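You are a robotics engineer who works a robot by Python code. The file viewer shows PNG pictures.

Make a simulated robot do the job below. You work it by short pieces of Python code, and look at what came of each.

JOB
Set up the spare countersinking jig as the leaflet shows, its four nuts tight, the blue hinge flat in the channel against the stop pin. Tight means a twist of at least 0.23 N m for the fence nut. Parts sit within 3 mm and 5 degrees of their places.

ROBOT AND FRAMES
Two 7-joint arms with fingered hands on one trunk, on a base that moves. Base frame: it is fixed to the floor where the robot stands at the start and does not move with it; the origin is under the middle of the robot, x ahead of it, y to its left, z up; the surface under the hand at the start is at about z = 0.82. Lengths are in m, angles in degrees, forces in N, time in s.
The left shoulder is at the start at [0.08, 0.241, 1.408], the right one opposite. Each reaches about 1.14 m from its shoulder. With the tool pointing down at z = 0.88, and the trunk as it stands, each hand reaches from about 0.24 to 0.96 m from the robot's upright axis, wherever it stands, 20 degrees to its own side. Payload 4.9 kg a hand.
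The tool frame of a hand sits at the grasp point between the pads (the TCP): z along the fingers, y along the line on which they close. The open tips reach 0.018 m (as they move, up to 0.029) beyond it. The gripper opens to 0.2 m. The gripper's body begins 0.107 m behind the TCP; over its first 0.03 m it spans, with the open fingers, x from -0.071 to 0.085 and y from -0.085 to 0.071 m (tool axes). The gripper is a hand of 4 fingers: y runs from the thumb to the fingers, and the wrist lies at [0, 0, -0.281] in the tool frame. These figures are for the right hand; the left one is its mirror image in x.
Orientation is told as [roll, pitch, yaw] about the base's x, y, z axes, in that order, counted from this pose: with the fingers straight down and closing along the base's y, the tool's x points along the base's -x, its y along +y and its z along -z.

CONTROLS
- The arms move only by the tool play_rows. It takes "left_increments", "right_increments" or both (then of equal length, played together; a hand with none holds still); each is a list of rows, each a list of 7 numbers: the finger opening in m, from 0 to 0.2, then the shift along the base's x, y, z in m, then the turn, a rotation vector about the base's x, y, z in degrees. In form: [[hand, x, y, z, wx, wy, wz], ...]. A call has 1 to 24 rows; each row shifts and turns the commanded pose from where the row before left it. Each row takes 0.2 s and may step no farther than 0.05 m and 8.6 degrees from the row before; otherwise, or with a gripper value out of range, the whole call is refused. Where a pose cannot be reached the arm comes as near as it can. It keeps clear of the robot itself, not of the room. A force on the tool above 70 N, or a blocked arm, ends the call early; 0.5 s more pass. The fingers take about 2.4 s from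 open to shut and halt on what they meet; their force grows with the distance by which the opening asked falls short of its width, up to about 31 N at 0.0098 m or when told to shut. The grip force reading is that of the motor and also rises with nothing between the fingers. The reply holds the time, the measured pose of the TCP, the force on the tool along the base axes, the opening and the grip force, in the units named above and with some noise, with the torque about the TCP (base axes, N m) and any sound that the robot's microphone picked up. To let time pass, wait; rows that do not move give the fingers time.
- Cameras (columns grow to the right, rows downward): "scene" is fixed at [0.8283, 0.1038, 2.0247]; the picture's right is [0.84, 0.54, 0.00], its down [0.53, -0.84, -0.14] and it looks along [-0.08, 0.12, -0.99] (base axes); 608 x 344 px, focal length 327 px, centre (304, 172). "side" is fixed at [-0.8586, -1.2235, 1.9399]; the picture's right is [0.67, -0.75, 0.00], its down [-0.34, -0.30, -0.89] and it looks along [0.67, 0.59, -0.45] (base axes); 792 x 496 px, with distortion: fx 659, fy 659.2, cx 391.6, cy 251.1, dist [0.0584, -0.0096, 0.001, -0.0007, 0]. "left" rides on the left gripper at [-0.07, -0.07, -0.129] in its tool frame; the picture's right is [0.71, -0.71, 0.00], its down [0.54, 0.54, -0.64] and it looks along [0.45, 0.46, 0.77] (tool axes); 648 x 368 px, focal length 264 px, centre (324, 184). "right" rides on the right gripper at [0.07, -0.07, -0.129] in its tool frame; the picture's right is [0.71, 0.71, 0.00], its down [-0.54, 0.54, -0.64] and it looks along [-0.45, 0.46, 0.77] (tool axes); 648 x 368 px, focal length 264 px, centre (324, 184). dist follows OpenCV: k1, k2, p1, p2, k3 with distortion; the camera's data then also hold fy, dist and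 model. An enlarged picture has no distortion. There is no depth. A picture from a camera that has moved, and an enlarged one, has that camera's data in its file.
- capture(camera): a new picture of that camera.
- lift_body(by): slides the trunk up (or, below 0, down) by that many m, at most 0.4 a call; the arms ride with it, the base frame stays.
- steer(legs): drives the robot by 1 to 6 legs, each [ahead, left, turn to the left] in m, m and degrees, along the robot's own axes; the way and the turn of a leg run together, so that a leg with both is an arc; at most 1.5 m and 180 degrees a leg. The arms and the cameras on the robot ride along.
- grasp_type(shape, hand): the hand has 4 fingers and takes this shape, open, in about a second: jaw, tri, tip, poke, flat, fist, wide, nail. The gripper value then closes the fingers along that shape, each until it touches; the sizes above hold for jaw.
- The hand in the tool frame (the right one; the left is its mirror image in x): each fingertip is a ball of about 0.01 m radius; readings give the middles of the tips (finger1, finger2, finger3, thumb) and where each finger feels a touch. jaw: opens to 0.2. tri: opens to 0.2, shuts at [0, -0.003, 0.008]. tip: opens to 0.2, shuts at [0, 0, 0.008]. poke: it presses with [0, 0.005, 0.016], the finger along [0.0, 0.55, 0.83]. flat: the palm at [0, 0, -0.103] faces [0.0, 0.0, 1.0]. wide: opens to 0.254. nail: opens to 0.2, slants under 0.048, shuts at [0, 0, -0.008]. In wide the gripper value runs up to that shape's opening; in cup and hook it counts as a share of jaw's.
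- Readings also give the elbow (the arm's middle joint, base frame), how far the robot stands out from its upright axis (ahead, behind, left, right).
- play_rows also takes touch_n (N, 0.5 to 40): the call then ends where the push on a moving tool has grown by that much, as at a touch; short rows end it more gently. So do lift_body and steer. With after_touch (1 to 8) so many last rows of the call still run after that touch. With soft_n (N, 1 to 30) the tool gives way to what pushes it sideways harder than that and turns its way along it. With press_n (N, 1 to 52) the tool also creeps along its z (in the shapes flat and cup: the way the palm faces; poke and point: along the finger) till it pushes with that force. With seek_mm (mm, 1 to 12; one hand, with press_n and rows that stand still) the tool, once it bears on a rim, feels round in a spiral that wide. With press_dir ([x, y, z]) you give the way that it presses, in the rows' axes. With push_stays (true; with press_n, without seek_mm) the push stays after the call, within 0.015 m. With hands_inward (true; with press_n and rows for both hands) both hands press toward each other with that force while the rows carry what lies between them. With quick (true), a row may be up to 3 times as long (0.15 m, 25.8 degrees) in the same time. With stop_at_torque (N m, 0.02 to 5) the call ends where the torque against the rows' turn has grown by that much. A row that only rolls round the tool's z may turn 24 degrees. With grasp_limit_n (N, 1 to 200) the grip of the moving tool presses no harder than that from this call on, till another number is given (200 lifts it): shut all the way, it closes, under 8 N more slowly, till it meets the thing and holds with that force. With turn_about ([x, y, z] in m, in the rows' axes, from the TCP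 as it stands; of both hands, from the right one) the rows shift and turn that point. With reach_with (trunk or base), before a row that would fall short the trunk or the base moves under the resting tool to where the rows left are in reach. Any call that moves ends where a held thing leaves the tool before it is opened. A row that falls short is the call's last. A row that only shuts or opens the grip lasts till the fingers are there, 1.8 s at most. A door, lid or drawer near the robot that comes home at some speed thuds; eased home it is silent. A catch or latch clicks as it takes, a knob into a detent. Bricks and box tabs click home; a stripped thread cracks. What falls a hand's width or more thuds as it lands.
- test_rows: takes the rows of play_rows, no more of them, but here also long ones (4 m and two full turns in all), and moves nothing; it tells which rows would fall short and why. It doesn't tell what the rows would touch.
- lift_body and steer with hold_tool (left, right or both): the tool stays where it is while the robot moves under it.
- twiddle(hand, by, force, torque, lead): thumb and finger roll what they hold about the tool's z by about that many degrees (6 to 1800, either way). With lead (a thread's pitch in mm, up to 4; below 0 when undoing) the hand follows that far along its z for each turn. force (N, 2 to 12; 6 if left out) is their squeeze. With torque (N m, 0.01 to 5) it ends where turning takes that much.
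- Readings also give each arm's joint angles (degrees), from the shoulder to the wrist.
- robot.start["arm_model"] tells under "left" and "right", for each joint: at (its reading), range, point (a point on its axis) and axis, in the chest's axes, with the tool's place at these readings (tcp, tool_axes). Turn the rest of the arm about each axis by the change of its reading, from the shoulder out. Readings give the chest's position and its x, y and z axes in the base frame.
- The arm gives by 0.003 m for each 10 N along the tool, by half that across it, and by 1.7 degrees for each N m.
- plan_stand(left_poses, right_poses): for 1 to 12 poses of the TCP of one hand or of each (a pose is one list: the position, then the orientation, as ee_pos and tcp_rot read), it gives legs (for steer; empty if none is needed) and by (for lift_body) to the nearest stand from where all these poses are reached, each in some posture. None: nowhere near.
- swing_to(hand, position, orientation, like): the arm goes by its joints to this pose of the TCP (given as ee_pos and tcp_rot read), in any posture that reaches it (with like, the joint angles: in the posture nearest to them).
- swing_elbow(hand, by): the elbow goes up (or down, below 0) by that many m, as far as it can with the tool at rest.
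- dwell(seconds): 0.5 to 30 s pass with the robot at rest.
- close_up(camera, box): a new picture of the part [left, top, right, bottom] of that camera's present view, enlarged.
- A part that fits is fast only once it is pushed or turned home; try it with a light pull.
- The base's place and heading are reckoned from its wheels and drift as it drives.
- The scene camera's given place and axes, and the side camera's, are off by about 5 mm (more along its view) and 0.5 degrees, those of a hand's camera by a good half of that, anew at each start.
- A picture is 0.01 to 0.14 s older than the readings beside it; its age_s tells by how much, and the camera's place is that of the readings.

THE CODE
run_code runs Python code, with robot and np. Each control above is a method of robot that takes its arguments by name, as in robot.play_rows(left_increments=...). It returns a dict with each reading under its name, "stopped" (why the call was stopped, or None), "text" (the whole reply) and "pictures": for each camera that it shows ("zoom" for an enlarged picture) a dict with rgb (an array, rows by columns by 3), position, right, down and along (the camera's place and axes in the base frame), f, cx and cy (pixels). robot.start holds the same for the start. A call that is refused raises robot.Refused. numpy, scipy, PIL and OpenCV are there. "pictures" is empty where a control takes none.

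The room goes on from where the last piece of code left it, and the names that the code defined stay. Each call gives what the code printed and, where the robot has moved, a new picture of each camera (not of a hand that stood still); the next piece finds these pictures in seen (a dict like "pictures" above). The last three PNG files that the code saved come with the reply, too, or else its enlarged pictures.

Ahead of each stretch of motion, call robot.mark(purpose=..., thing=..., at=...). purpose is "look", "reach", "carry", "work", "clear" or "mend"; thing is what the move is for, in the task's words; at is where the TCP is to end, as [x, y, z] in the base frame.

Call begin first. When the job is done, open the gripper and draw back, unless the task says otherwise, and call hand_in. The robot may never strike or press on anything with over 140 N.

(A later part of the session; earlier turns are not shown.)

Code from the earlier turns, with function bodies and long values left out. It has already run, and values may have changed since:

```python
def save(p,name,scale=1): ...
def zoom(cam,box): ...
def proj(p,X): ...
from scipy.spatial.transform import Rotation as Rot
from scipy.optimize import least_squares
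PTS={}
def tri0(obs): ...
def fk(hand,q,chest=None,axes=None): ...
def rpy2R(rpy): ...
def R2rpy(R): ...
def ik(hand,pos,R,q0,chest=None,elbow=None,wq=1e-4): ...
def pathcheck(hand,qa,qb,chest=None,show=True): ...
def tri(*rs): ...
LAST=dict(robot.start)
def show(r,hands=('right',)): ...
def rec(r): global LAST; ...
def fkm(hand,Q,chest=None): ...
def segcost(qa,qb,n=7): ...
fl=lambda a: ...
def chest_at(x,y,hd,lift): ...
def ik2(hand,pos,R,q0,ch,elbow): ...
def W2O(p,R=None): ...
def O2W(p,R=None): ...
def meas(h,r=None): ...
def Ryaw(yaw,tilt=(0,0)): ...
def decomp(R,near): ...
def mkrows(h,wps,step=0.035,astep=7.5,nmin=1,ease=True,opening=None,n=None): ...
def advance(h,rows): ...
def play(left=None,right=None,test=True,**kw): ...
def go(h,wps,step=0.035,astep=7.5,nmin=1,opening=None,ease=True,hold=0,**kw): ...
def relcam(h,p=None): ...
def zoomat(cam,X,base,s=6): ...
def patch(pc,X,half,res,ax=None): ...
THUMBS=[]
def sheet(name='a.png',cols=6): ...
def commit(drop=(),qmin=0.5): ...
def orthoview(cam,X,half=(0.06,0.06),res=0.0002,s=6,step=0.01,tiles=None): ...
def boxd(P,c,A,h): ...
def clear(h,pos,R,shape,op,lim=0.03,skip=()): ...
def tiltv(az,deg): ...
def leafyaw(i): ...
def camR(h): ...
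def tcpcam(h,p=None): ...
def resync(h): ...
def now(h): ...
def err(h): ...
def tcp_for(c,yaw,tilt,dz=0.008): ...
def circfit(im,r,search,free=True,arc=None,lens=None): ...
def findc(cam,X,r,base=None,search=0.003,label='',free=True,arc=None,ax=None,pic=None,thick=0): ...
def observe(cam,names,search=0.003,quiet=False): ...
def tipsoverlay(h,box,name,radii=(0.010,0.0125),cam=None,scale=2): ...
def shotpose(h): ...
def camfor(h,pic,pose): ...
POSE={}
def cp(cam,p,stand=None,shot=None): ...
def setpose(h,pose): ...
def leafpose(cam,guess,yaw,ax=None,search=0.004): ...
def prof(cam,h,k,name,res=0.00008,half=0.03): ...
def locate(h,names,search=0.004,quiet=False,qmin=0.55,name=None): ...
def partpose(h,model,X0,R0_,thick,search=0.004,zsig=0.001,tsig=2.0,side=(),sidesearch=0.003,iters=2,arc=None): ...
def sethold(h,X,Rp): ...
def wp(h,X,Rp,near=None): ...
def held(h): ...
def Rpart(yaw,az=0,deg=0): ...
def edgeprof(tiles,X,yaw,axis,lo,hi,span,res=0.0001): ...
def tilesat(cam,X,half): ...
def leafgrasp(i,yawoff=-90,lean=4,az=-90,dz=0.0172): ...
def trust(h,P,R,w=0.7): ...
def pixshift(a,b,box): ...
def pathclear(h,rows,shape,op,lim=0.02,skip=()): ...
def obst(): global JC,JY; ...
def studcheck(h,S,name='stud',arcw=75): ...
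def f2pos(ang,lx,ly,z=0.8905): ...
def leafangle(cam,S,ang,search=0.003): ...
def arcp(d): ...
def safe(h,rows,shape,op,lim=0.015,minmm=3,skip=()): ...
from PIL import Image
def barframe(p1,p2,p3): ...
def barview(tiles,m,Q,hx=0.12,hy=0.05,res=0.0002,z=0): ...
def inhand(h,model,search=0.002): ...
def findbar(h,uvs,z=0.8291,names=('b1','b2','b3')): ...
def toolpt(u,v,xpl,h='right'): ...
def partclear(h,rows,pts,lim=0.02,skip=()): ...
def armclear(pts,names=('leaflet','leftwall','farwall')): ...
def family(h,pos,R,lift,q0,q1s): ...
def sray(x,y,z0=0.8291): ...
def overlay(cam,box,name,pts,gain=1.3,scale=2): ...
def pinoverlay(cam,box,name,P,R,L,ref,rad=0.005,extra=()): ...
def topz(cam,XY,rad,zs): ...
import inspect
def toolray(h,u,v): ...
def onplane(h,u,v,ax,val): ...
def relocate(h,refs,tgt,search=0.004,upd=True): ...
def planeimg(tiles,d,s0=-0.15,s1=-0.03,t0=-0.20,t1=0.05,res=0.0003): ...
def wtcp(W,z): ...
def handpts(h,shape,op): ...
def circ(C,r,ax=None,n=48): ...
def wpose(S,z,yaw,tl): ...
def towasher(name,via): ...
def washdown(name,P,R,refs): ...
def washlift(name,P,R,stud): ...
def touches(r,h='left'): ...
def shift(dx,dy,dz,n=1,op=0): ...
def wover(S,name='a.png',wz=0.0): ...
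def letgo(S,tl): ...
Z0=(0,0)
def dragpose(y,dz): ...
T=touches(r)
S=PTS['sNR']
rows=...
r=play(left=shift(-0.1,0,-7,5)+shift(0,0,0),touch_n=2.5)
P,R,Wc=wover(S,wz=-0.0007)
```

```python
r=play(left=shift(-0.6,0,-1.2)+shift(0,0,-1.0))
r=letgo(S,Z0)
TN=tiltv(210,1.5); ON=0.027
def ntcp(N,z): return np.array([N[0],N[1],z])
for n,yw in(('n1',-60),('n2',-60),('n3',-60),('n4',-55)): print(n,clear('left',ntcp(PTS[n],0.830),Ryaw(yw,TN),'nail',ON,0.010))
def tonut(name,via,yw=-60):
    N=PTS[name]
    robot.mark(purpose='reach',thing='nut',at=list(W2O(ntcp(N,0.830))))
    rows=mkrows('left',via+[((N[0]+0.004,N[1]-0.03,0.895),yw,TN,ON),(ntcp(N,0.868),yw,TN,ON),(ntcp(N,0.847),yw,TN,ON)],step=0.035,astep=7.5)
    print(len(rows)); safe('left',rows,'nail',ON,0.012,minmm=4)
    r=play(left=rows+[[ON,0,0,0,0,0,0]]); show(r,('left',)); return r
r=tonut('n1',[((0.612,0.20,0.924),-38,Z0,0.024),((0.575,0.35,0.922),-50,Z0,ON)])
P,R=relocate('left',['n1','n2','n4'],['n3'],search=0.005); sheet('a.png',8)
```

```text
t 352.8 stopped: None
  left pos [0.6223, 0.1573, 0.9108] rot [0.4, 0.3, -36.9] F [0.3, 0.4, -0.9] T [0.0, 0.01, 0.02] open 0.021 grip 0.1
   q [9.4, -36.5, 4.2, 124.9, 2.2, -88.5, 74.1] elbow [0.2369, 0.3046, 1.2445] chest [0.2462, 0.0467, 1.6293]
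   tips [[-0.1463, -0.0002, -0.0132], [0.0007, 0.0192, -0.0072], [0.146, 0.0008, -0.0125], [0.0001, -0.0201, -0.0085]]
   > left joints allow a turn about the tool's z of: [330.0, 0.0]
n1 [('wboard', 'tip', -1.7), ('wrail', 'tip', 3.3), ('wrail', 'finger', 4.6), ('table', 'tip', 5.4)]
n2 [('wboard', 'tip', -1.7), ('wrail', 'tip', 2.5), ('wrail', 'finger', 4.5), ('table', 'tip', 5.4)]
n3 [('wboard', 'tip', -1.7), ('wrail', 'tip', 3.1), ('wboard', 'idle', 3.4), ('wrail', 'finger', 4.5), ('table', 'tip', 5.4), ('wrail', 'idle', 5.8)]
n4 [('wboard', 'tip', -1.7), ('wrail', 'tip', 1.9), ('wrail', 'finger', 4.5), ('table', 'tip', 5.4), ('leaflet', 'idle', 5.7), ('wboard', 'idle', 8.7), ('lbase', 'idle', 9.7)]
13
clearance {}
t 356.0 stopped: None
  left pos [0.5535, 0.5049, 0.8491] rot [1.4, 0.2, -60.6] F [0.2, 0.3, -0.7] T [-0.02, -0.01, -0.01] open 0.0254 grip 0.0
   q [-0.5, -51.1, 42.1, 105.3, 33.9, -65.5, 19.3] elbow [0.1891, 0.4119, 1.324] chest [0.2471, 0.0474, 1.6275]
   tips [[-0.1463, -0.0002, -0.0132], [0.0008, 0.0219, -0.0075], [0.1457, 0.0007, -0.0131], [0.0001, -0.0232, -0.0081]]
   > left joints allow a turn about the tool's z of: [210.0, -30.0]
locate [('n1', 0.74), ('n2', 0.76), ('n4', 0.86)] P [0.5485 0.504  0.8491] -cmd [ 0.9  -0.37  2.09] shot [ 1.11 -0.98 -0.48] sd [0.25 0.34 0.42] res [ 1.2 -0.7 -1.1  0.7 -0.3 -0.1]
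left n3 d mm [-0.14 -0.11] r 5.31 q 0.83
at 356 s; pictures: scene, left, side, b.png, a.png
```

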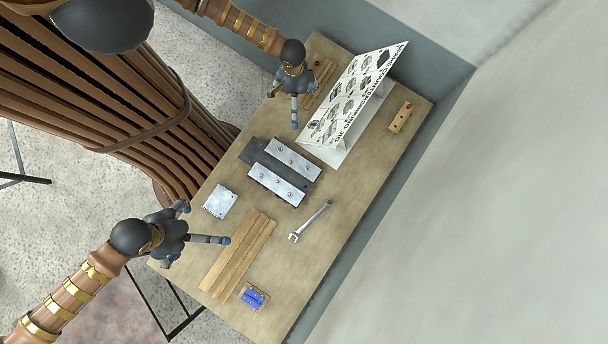

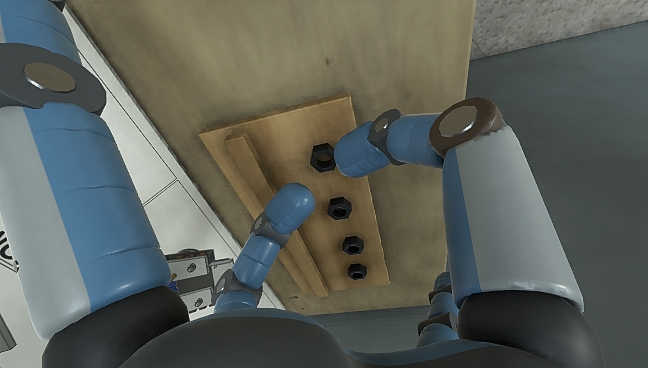

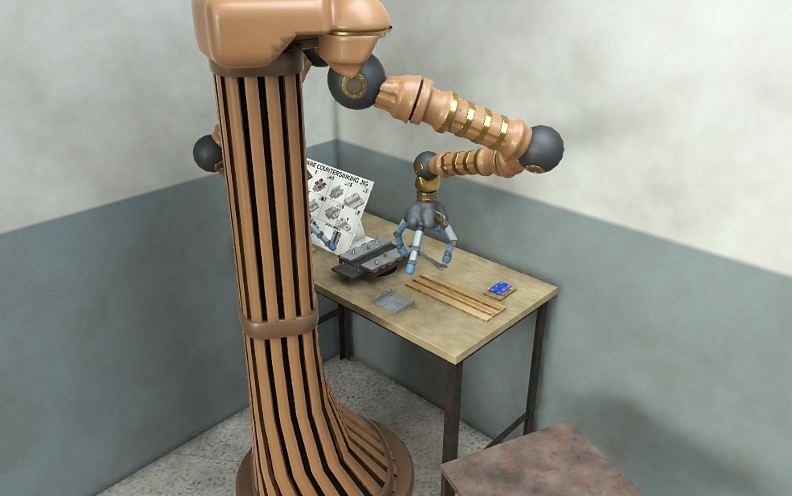

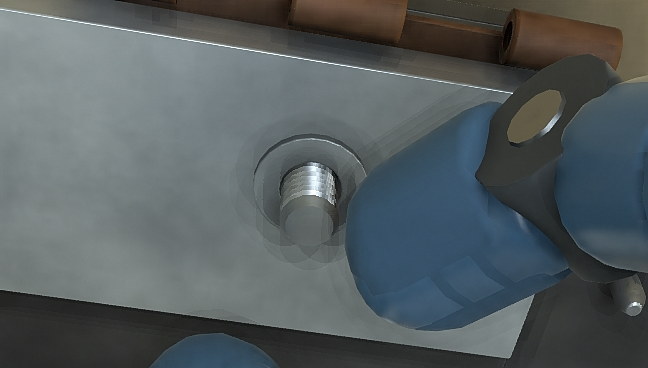

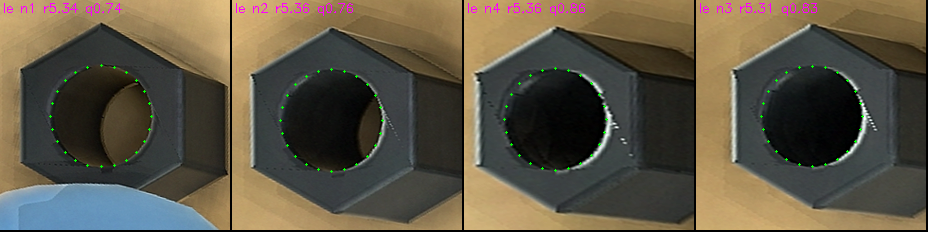

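```python
def nutdown(name,P,R,refs,yw=-60):
    N=PTS[name]; trust('left',P,R,0.85)
    rows=mkrows('left',[(ntcp(N,0.8335),yw,TN,ON)],n=4)+shift(0,0,-6,4,ON)
    r=play(left=rows,touch_n=2.5); show(r,('left',))
    P,R=relocate('left',refs,[name],upd=False); THUMBS.clear()
    for t in r['left_fingertips']: print(np.round(P+R@np.array(t),4))
    print('nut top in tool',np.round(R.T@(N-P)*1000,2))
    save(zoom('left',(260,120,400,230)),'a.png',1.2)
    return P,R
P,R=nutdown('n1',P,R,['n1','n2','n3','n4'])
```

```text
t 358.3 stopped: stopped in row 8 (left hand): the force on the tool changed by as much as was asked; the commanded pose now lies on the row's line, as far along as the tool got
  left pos [0.5531, 0.5048, 0.8302] rot [1.4, 0.2, -60.6] F [-0.3, 0.3, 2.0] T [0.01, 0.03, 0.03] open 0.0262 grip 0.0
   q [-0.7, -49.8, 41.7, 102.3, 33.4, -63.6, 18.5] elbow [0.1963, 0.4118, 1.3148] chest [0.2473, 0.0477, 1.6275]
   tips [[-0.1463, -0.0002, -0.0132], [0.0004, 0.0229, -0.0077], [0.1457, 0.0007, -0.0131], [0.0001, -0.0232, -0.0081]]
   > left_touch: [-, -, -, [-0.0003, -0.0234, 0.002]]
   > left joints allow a turn about the tool's z of: [220.0, -30.0]
   > stopped in row 8 (left hand): the force on the tool changed by as much as was asked; the commanded pose now lies on the row's line, as far along as the tool got
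locate [('n1', 0.81), ('n2', 0.82), ('n3', 0.89), ('n4', 0.93)] P [0.5474 0.5048 0.8299] -cmd [ 0.01 -1.58  0.49] shot [ 0.56 -1.02  0.09] sd [0.22 0.35 0.38] res [ 0.6 -0.8 -1.5  0.8  0.3  0.1  0.2 -0.2]
left n1 d mm [0.12 0.12] r 5.32 q 0.89
[0.62   0.3777 0.8427]
[0.5669 0.5164 0.8382]
[0.475  0.6312 0.8434]
[0.5271 0.4931 0.8374]
nut top in tool [-0.43  0.14 -5.22]
at 358 s; pictures: scene, left, side, a.png
```

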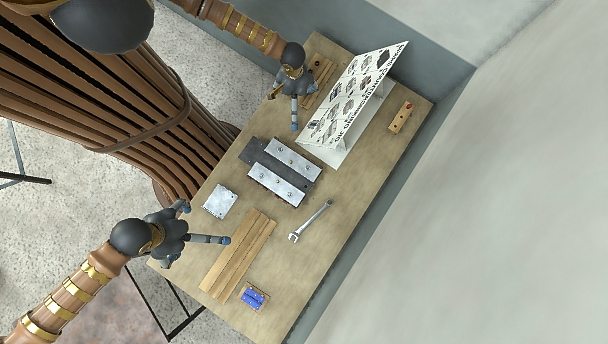

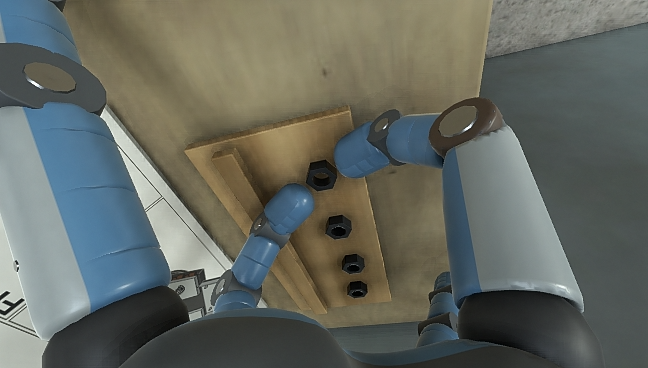

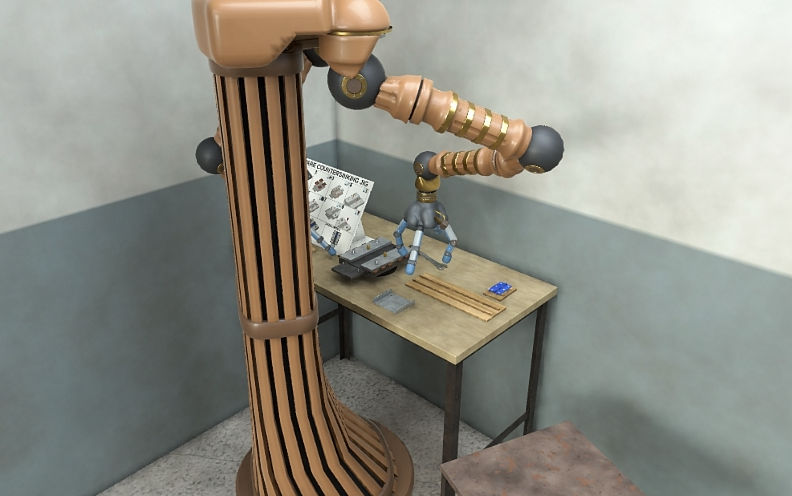

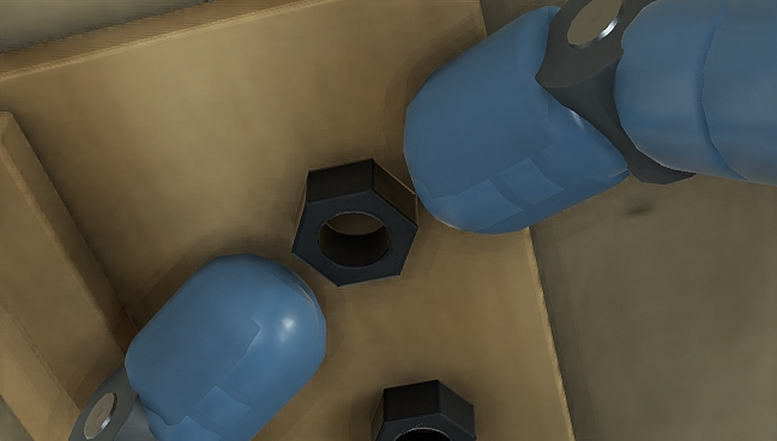

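```python
def nutlift(P,R,stud,lim=5):
    robot.mark(purpose='carry',thing='nut',at=list(W2O([*PTS[stud][:2],0.893])))
    trust('left',P,R,1.0)
    rows=[[0,0,0,0,0,0,0]]+[[0,0,0,k,0,0,0] for k in(0.001,0.003,0.006,0.008,0.008,0.004)]
    r=play(left=rows,grasp_limit_n=lim); show(r,('left',))
    save(zoom('left',(260,120,400,230)),'a.png',1.2)
    return r
r=nutlift(P,R,'sNL'); print(touches(r))
```

```text
t 360.1 stopped: None
  left pos [0.553, 0.5054, 0.8598] rot [1.4, 0.3, -60.6] F [0.4, -0.7, -0.7] T [-0.01, 0.02, 0.02] open 0.0124 grip 5.1
   q [0.1, -51.7, 42.4, 107.0, 34.1, -66.6, 19.4] elbow [0.1821, 0.4101, 1.3276] chest [0.2473, 0.0478, 1.6275]
   tips [[-0.1228, 0.0, 0.0021], [0.0004, 0.0166, -0.0072], [0.1259, -0.0002, 0.0028], [-0.0006, -0.015, -0.0085]]
   > left_touch: [-, [-0.0012, 0.0086, 0.001], -, [-0.0013, -0.008, 0.0001]]
   > left joints allow a turn about the tool's z of: [210.0, -30.0]
[None, [-0.0012, 0.0086, 0.001], None, [-0.0013, -0.008, 0.0001]]
at 360 s; pictures: scene, left, side, a.png
```

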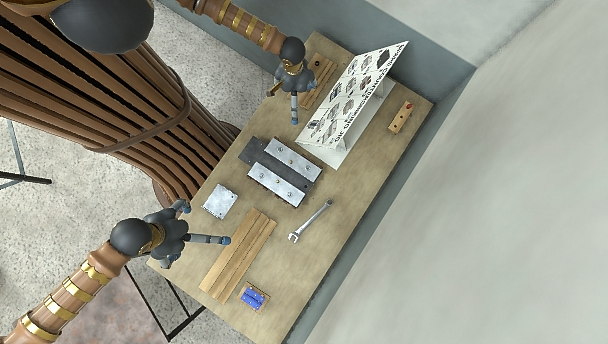

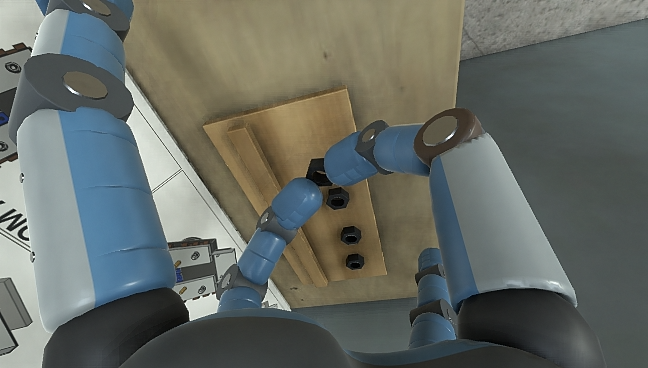

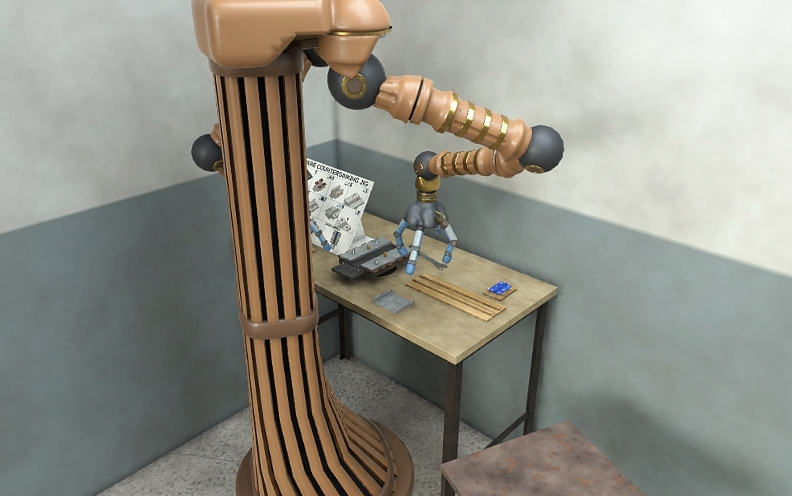

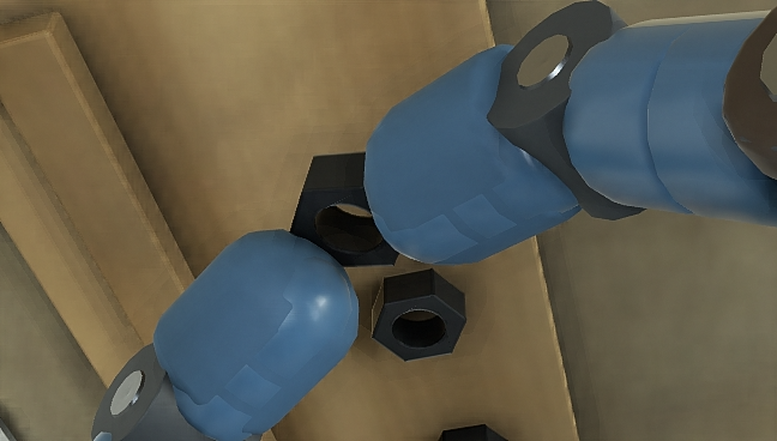

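```python
z=zoom('left',(298,150,346,192)); 
im=np.clip(255*(z['rgb']/255.0)**0.55,0,255).astype(np.uint8); Image.fromarray(im).resize((im.shape[1]*2,im.shape[0]*2),Image.LANCZOS).save('a.png')
print(im.shape,z['f'],z['cx'],z['cy'])
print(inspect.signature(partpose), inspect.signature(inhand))
```

```text
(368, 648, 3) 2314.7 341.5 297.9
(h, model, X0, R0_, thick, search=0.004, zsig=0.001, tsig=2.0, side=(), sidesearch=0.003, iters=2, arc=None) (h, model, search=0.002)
at 360 s; pictures: a.png
```

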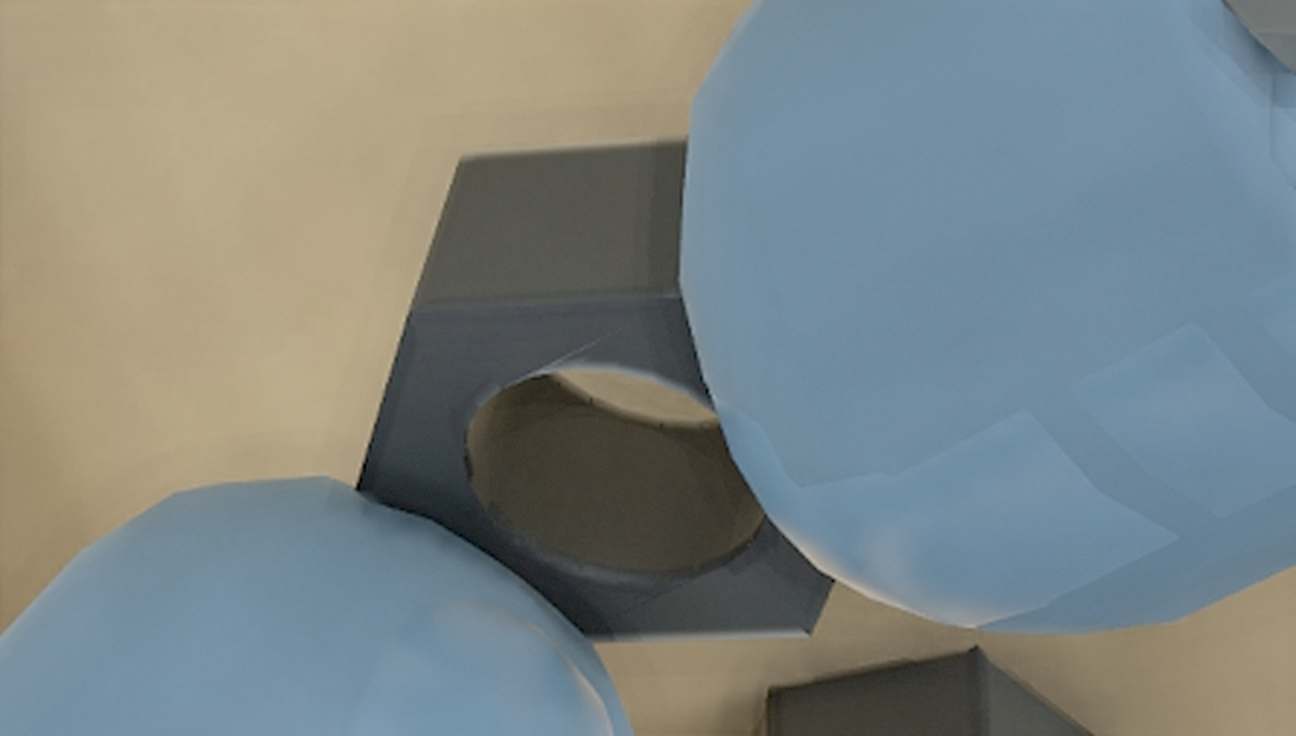

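```python
RC=0.017/np.sqrt(3); NT=0.0084
def toolcam(h,z):
    pc=cp(h,z); P,R=POSE[h][1] if h in POSE and POSE[h][0]==LAST['t'] else now(h)
    return pc,P,R
def nutpts(x):
    "x: centre of top (tool, mm) + rotvec (deg, tool). corners k at 60k deg (tool axes), top z=0, bottom z=+NT"
    Q=Rot.from_rotvec(np.radians(x[3:])).as_matrix(); c=np.array(x[:3])/1000; a=np.radians(np.arange(6)*60)
    T=np.c_[RC*np.cos(a),RC*np.sin(a),0*a]; b=np.linspace(0,2*np.pi,200); H=np.c_[0.00533*np.cos(b),0.00533*np.sin(b),0*b]
    return T@Q.T+c,(T+[0,0,NT])@Q.T+c,H@Q.T+c,(H+[0,0,NT])@Q.T+c
P,R=now('left'); POSE['left']=(LAST['t'],(P,R))
pc=cp('left',z)
pj=lambda X: proj(pc,X@R.T+P)*2+0.5
def dline(p,a,b): d=(b-a)/np.linalg.norm(b-a); return (p-a)@np.array([-d[1],d[0]])
T,B,H,HB=nutpts([0,0,0,0,0,0]); print(np.round(pj(T)),np.round(pj(B)))
hole=np.array([(466,450),(480,410),(520,378),(600,364),(680,388),(715,410),(765,520),(730,555),(660,575),(590,568),(530,545),(485,500)],float)
holeb=np.array([(555,375),(600,403),(660,423),(710,422)],float)
def res(x):
    T,B,H,HB=[pj(a) for a in nutpts(x)]
    r=[*(T[3]-(412,312)),*(B[3]-(462,156)),*(T[0]-(811,638)),dline(np.array([358,488.]),T[3],T[2]),dline(np.array([680,295.]),T[3],T[4]),dline(np.array([688,137.]),B[3],B[4]),dline(np.array([590,641.]),T[0],T[1]),dline(np.array([835,580.]),T[0],T[5])]
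    r+=[np.min(np.linalg.norm(H-p,axis=1)) for p in hole]+[np.min(np.linalg.norm(HB-p,axis=1)) for p in holeb]
    return np.array(r)
s=least_squares(res,[0,0,0,0,0,0.],x_scale=[1,1,1,5,5,5]); print(np.round(s.x,2),np.round(s.fun,1))
```

```text
[[849. 587.]
 [585. 641.]
 [384. 491.]
 [448. 272.]
 [728. 211.]
 [928. 376.]] [[842. 442.]
 [588. 496.]
 [396. 348.]
 [457. 132.]
 [726.  71.]
 [919. 234.]]
[ 1.23  3.17  1.51 12.35  2.52 -0.17] [ 1.6  0.1  3.5 -2.8 -3.4 -4.4  4.2  5.4  5.2  5.4  4.7  3.   2.9  3.4  3.8  0.9  0.3  5.7  1.9  6.   6.1  2.3  2.2  3.   1.8  3.8  2.8]
at 360 s; pictures: none, as the robot has not moved
```

```python
def res2(x):
    global RC
    RC=x[6]/1000/np.sqrt(3)
    Q=Rot.from_rotvec(np.radians(x[3:6])).as_matrix(); c=np.array(x[:3]); mid=c+Q@np.array([0,0,(0.5-c[2])])
    return np.r_[res(x[:6])/3,(mid[1]-0.4)/0.3]
s=least_squares(res2,[0,0,-2,10,0,0,17.],x_scale=[1,1,1,5,5,5,1]); print(np.round(s.x,2),np.round(s.fun,1))
NX=s.x[:6].copy(); RC=s.x[6]/1000/np.sqrt(3)
def nutpose(S,zb,yaw,NX,frac=1.0):
    "TCP pose that puts the nut's bottom centre over S at height zb with the nut level"
    Q=Rot.from_rotvec(np.radians(NX[3:])).as_matrix(); ax=Q[:,2]
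    a=Ryaw(yaw)@ax; v=np.cross(a,[0,0,-1.]); ang=np.degrees(np.arcsin(np.linalg.norm(v))); tl=tuple(v[:2]/np.linalg.norm(v)*ang*frac)
    Rr=Ryaw(yaw,tl); b=np.array(NX[:3])/1000+Q@np.array([0,0,NT])
    return np.array([S[0],S[1],zb])-Rr@b,tl
S=PTS['sNL']; H,TL=nutpose(S,0.8955,-33,NX); print(H,TL)
rows=mkrows('left',[((0.552,0.485,0.905),-60,TN,0),((0.585,0.37,0.935),-48,(TL[0]/2,TL[1]/2),0),((H[0]-0.003,H[1]+0.012,0.925),-34,TL,0),(H,-33,TL,0)],step=0.032,astep=7)
print(len(rows)); safe('left',rows,'nh',0.011,0.015,minmm=4)
print(robot.test_rows(left_increments=rows)['text'])
```

```text
[-0.35  1.5  -1.42 12.32  2.25 -0.13 16.64] [ 0.5  0.5  1.2 -1.9 -0.9 -1.4  1.4  1.5  2.8  2.   1.3  0.6  0.4  0.4  0.8  0.4  0.8  0.7  1.7  2.9  2.9  1.7  1.8  0.9  0.7  1.7  1.4  2.3]
[0.6228 0.2735 0.9022] (np.float64(9.118347343626208), np.float64(-8.591149466729764))
11
clearance {('sNL', 'tip'): (7.3, 10), ('leaves', 'idle'): (14.4, 10)}
every row is in reach
left fingertips at the last pose, as now bent (base frame): [[0.728, 0.205, 0.905], [0.633, 0.285, 0.913], [0.521, 0.343, 0.895], [0.616, 0.26, 0.907]]
at 360 s; pictures: scene, side
```

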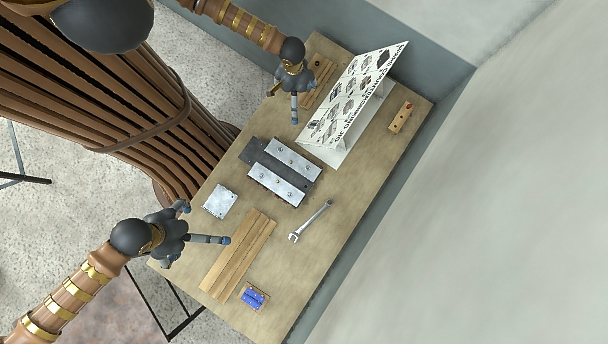

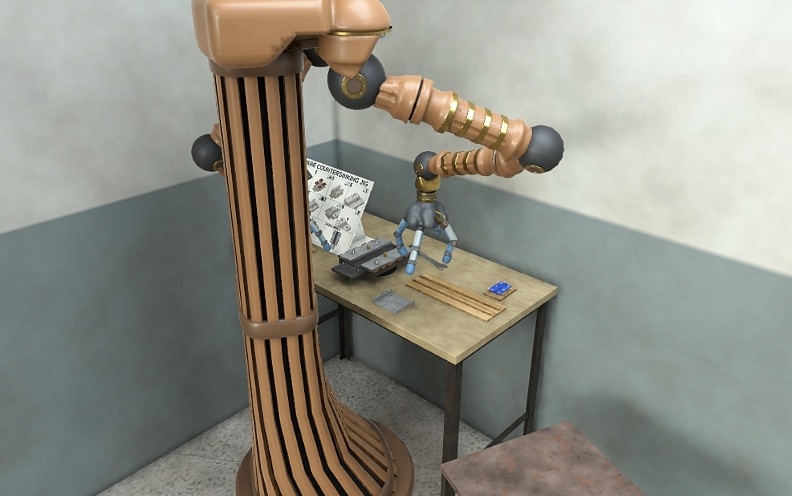

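```python
NX[:3]=[-0.85,1.0,-2.3]; RC=0.0166/np.sqrt(3)
H,TL=nutpose(S,0.8955,-33,NX)
rows=mkrows('left',[((0.552,0.485,0.905),-60,TN,0),((0.585,0.37,0.935),-48,(TL[0]/2,TL[1]/2),0),((H[0]-0.003,H[1]+0.012,0.925),-34,TL,0),(H,-33,TL,0)],step=0.032,astep=7)
r=play(left=rows+[[0,0,0,0,0,0,0]]); show(r,('left',))
def meanpose(h='left'):
    POSE.pop(h,None)
    base=robot.capture(camera=h)['pictures'][h]; P1,R1=O2W(*tcpcam(h,base)); P2=O2W(np.array(LAST[h+'_ee_pos']))
    return P1,R1,P2
def segs(T,n=10): return np.vstack([np.linspace(T[k],T[(k+1)%len(T)],n,endpoint=False) for k in range(len(T))])
def nover(S,NX,name='a.png',PR=None,box=(292,130,352,195)):
    if PR is None:
        P,R,P2=meanpose(); print('P cam',P,'P read',P2); P=(P+P2)/2
    else: P,R=PR
    POSE['left']=(LAST['t'],(P,R))
    T,B,Hh,HB=[a@R.T+P for a in nutpts(NX)]
    print('P',P,'nut bottom - stud top mm',np.round((B.mean(0)-S)*1000,2),'nut axis',np.round(np.degrees((B.mean(0)-T.mean(0))[:2]/NT),1))
    Wt=np.array([S[0],S[1],0.8796])
    overlay('left',box,name,[(circ(Wt,0.005),(255,0,0)),(circ(Wt,0.01,n=72),(255,0,0)),(circ(S-[0,0,0.001],0.005),(255,0,255)),(circ(S,0.004),(255,255,0)),(segs(T),(0,255,0)),(segs(B),(0,255,255)),(Hh[::4],(0,255,0))],gain=1.8)
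    return P,R
P,R=nover(S,NX)
```

```text
t 362.7 stopped: None
  left pos [0.6253, 0.2743, 0.9009] rot [12.5, -2.2, -34.1] F [0.2, 0.0, -1.0] T [-0.02, 0.01, -0.03] open 0.0122 grip 5.6
   q [10.1, -44.3, 11.3, 124.9, -3.4, -75.1, 72.9] elbow [0.1869, 0.3254, 1.2797] chest [0.2482, 0.0463, 1.6277]
   tips [[-0.1209, 0.0012, 0.0042], [0.0004, 0.0166, -0.0072], [0.1225, -0.0009, 0.0029], [-0.0006, -0.015, -0.0085]]
   > left_touch: [-, [0.0014, 0.0093, -0.0001], -, [0.0021, -0.0079, -0.0017]]
   > left joints allow a turn about the tool's z of: [320.0, 0.0]
P cam [0.6213 0.2758 0.9012] P read [0.6207 0.2755 0.9009]
P [0.621  0.2757 0.9011] nut bottom - stud top mm [-1.76  1.38  4.91] nut axis [ 0. -0.]
at 363 s; pictures: scene, left, side, a.png
```

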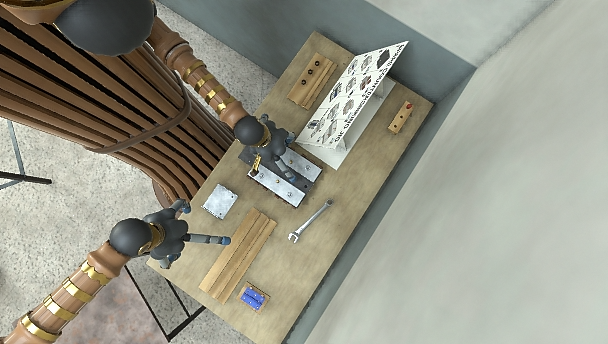

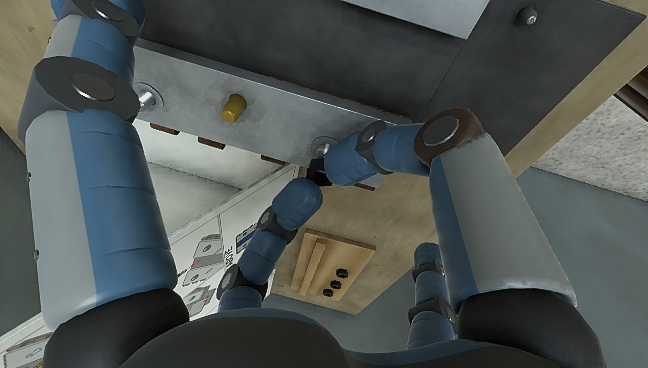

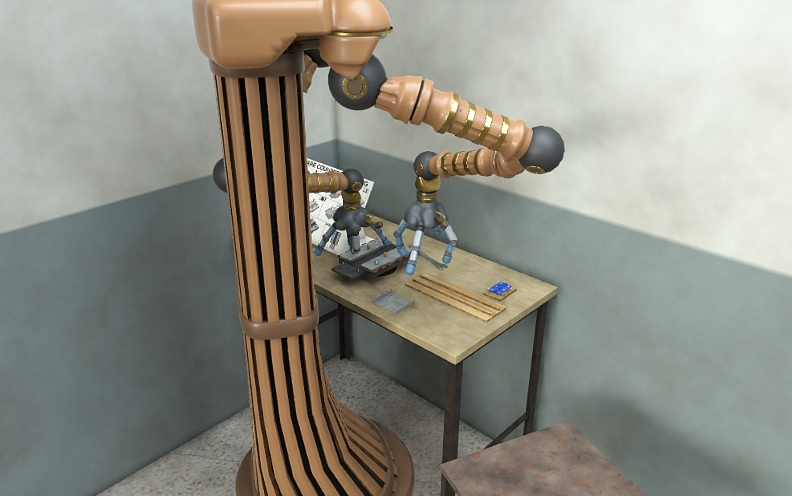

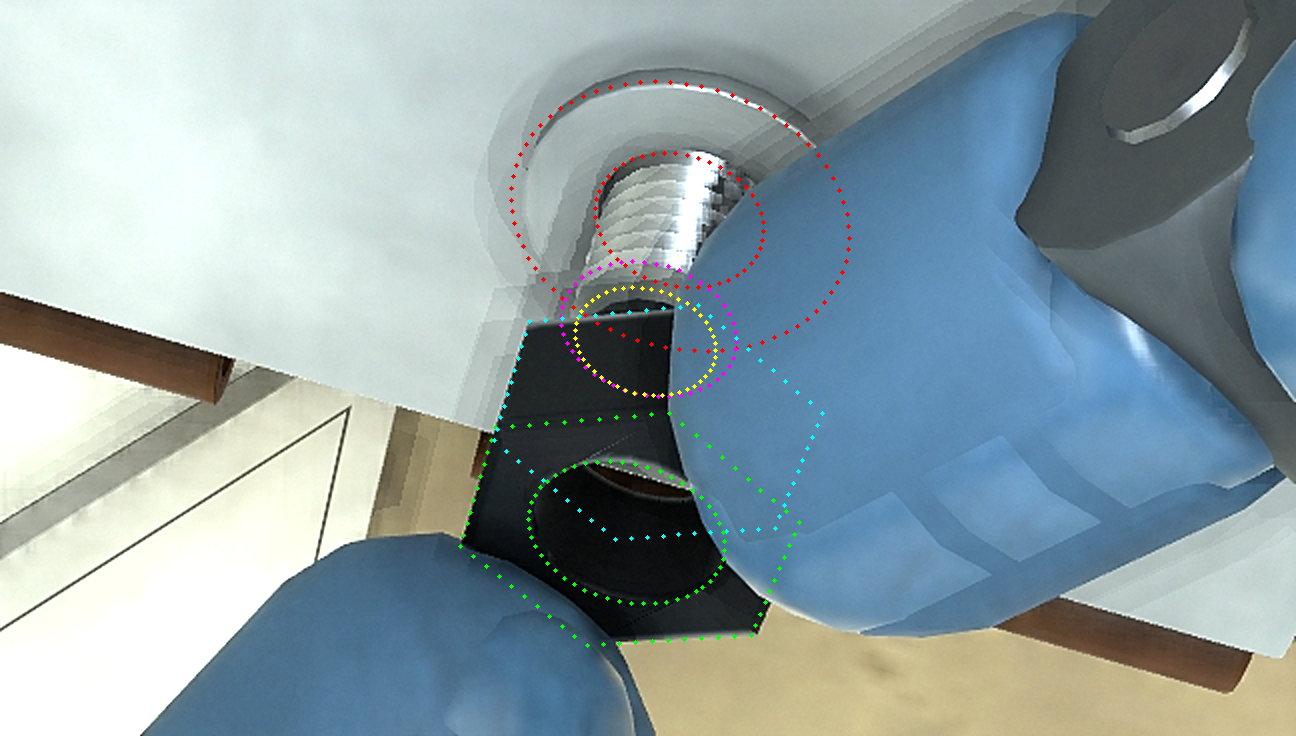

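```python
r=play(left=shift(1.0,-1.1,-3.5,3)+shift(0,0,0),touch_n=2.5); show(r,('left',))
P,R=nover(S,NX)
```

```text
t 363.7 stopped: None
  left pos [0.6258, 0.2728, 0.898] rot [12.4, -2.4, -33.5] F [-0.1, -0.6, 0.0] T [-0.02, 0.02, 0.02] open 0.0122 grip 4.9
   q [10.3, -43.8, 11.1, 124.3, -3.5, -75.0, 73.2] elbow [0.193, 0.322, 1.2777] chest [0.248, 0.0464, 1.6277]
   tips [[-0.1209, 0.0012, 0.0042], [0.0004, 0.0166, -0.0072], [0.1225, -0.0009, 0.0029], [-0.0006, -0.015, -0.0085]]
   > left_touch: [-, [0.0023, 0.0096, -0.0002], -, [0.0025, -0.0078, -0.0014]]
   > left joints allow a turn about the tool's z of: [320.0, 0.0]
P cam [0.6225 0.274  0.8983] P read [0.6212 0.274  0.898 ]
P [0.6219 0.274  0.8981] nut bottom - stud top mm [-0.88 -0.28  1.98] nut axis [ 0. -0.]
at 364 s; pictures: scene, left, side, a.png
```

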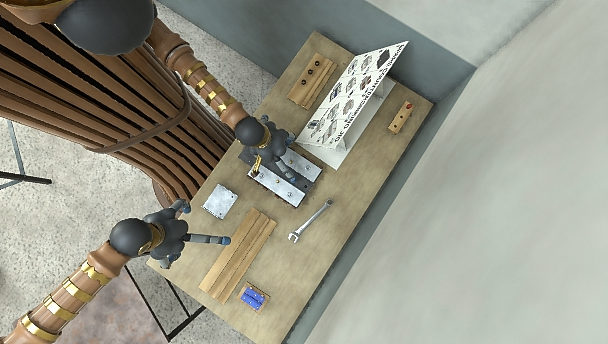

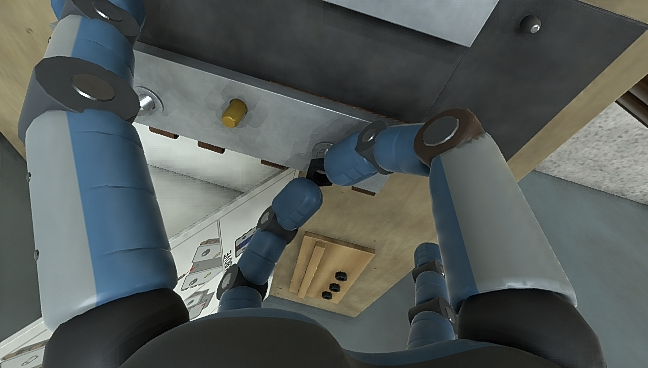

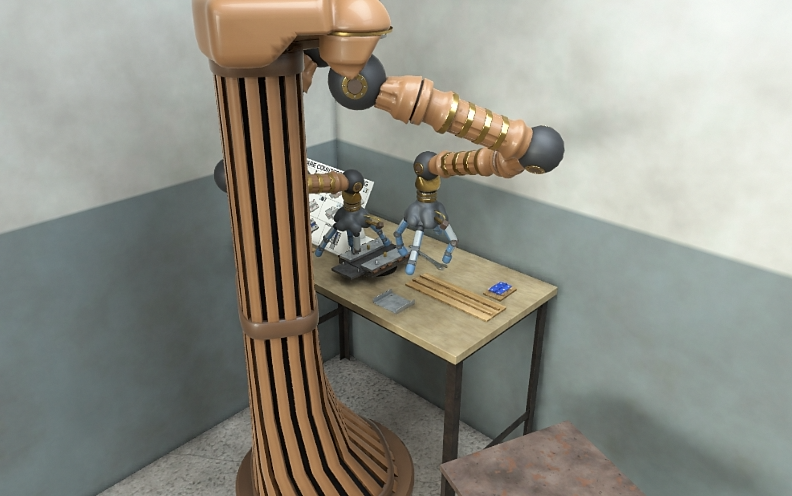

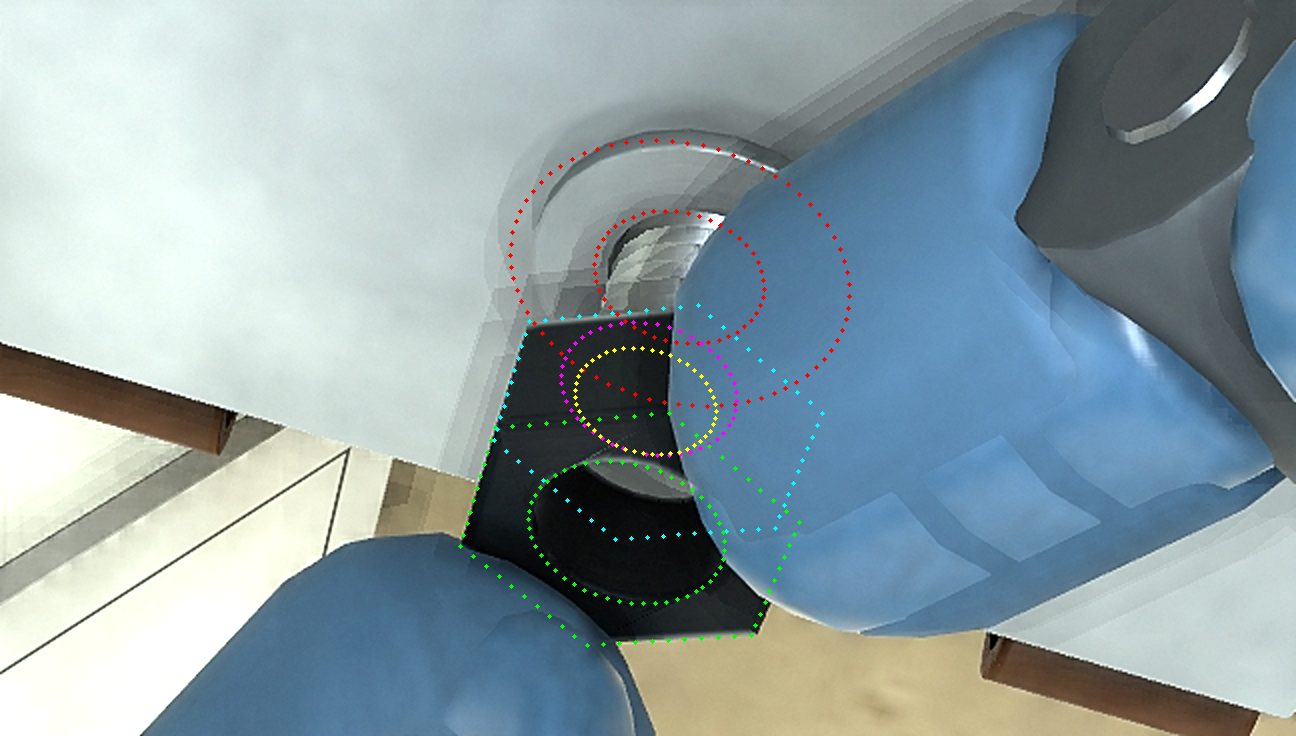

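```python
r=play(left=shift(0,0.1,-7.5,6)+shift(0,0,0),touch_n=2.5); show(r,('left',))
P,R=nover(S,NX)
```

```text
t 365.6 stopped: stopped in row 7 (left hand): the force on the tool changed by as much as was asked; the commanded pose now lies on the row's line, as far along as the tool got
  left pos [0.6267, 0.2732, 0.8905] rot [12.4, -2.3, -33.5] F [0.6, 2.1, 1.1] T [0.02, -0.02, 0.03] open 0.012 grip 4.8
   q [10.4, -43.5, 11.0, 123.3, -3.7, -74.3, 73.3] elbow [0.193, 0.3222, 1.2756] chest [0.248, 0.0466, 1.6277]
   tips [[-0.1209, 0.0012, 0.0042], [0.0004, 0.0166, -0.0072], [0.1225, -0.0009, 0.0029], [-0.0004, -0.0139, -0.0094]]
   > left_touch: [-, [0.0008, 0.0099, 0.0007], -, [0.0006, -0.0076, -0.0004]]
   > left joints allow a turn about the tool's z of: [330.0, 0.0]
   > stopped in row 7 (left hand): the force on the tool changed by as much as was asked; the commanded pose now lies on the row's line, as far along as the tool got
P cam [0.6245 0.2739 0.8906] P read [0.6221 0.2744 0.8905]
P [0.6233 0.2741 0.8905] nut bottom - stud top mm [ 0.56 -0.13 -5.62] nut axis [ 0.1 -0.1]
at 366 s; pictures: scene, left, side, a.png
```

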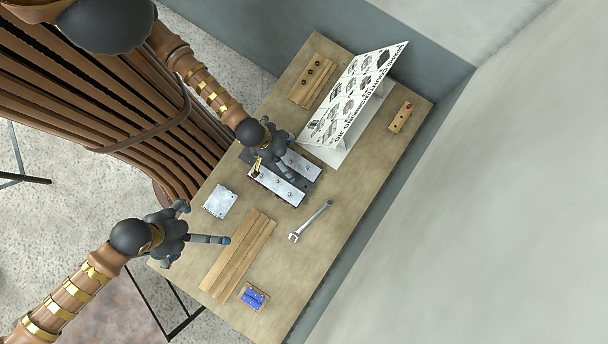

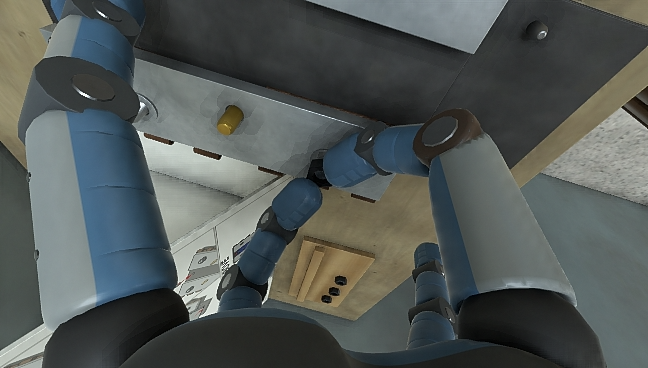

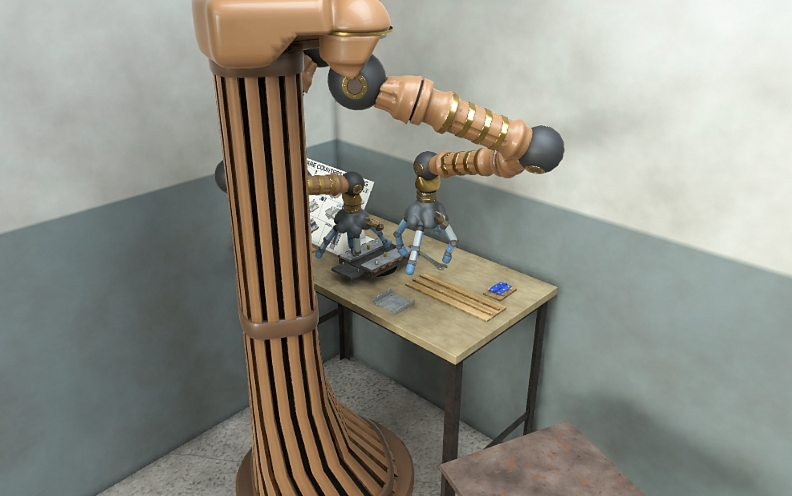

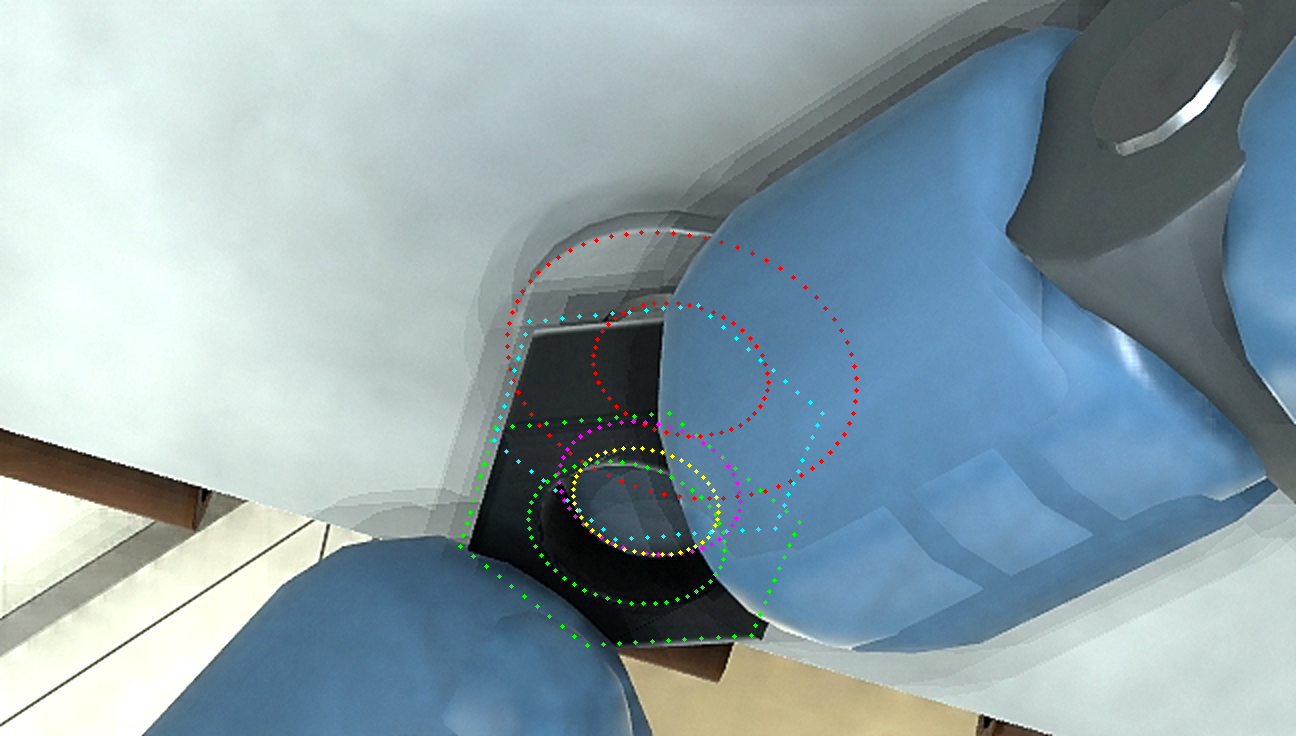

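```python
trust('left',P+[0.0003,0,0],R,0.7)
robot.mark(purpose='work',thing='nut',at=list(W2O([S[0],S[1],0.8835])))
TT=tiltv(147,1.0)
rows=[[0.024,0,0,0,0,0,0]]+mkrows('left',[((S[0],S[1],0.8835),-33,TT,0.024)],n=4,opening=0.024)
for w in rows: w[0]=0.024
r=play(left=rows+[[0.024,0,0,0,0,0,0]]); show(r,('left',))
def nutfit(S,ztop,name='a.png',search=0.003):
    "nut on its stud as a mark: hole in its top face"
    POSE.pop('left',None)
    P,R,P2=meanpose(); P=(P+P2)/2; POSE['left']=(LAST['t'],(P,R))
    f=findc('left',np.array([S[0],S[1],ztop]),0.00533,None,search,'nut',free=False)
    print('P',P,'nut seen - S',np.round((f['X']-S)*1000,2),'q',round(f['q'],2),'nut in tool',np.round(R.T@(f['X']-P)*1000,2))
    THUMBS.clear()
    overlay('left',(292,145,356,205),name,[(circ(np.array([S[0],S[1],0.8796]),0.01,n=72),(255,0,0)),(circ(S,0.004),(255,255,0)),(circ(f['X'],0.00533),(0,255,0))],gain=2.2)
    return P,R,f
P,R,f=nutfit(S,0.8934)
```

```text
t 367.9 stopped: None
  left pos [0.627, 0.273, 0.8834] rot [0.1, -1.2, -33.9] F [0.0, -0.7, -0.4] T [-0.03, 0.02, 0.02] open 0.0235 grip 0.0
   q [8.9, -40.0, 19.4, 120.6, 12.8, -81.3, 64.3] elbow [0.2184, 0.3246, 1.2597] chest [0.2485, 0.0466, 1.6277]
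   tips [[-0.1455, -0.0004, -0.0125], [-0.0003, 0.0218, -0.0085], [0.1434, -0.0009, -0.0112], [-0.0004, -0.0226, -0.0091]]
   > left joints allow a turn about the tool's z of: [300.0, 0.0]
P [0.623  0.2739 0.8828] nut seen - S [-0.1  -1.45  3.15] q 0.72 nut in tool [ -1.24  -0.56 -10.57]
at 368 s; pictures: scene, left, side, a.png
```

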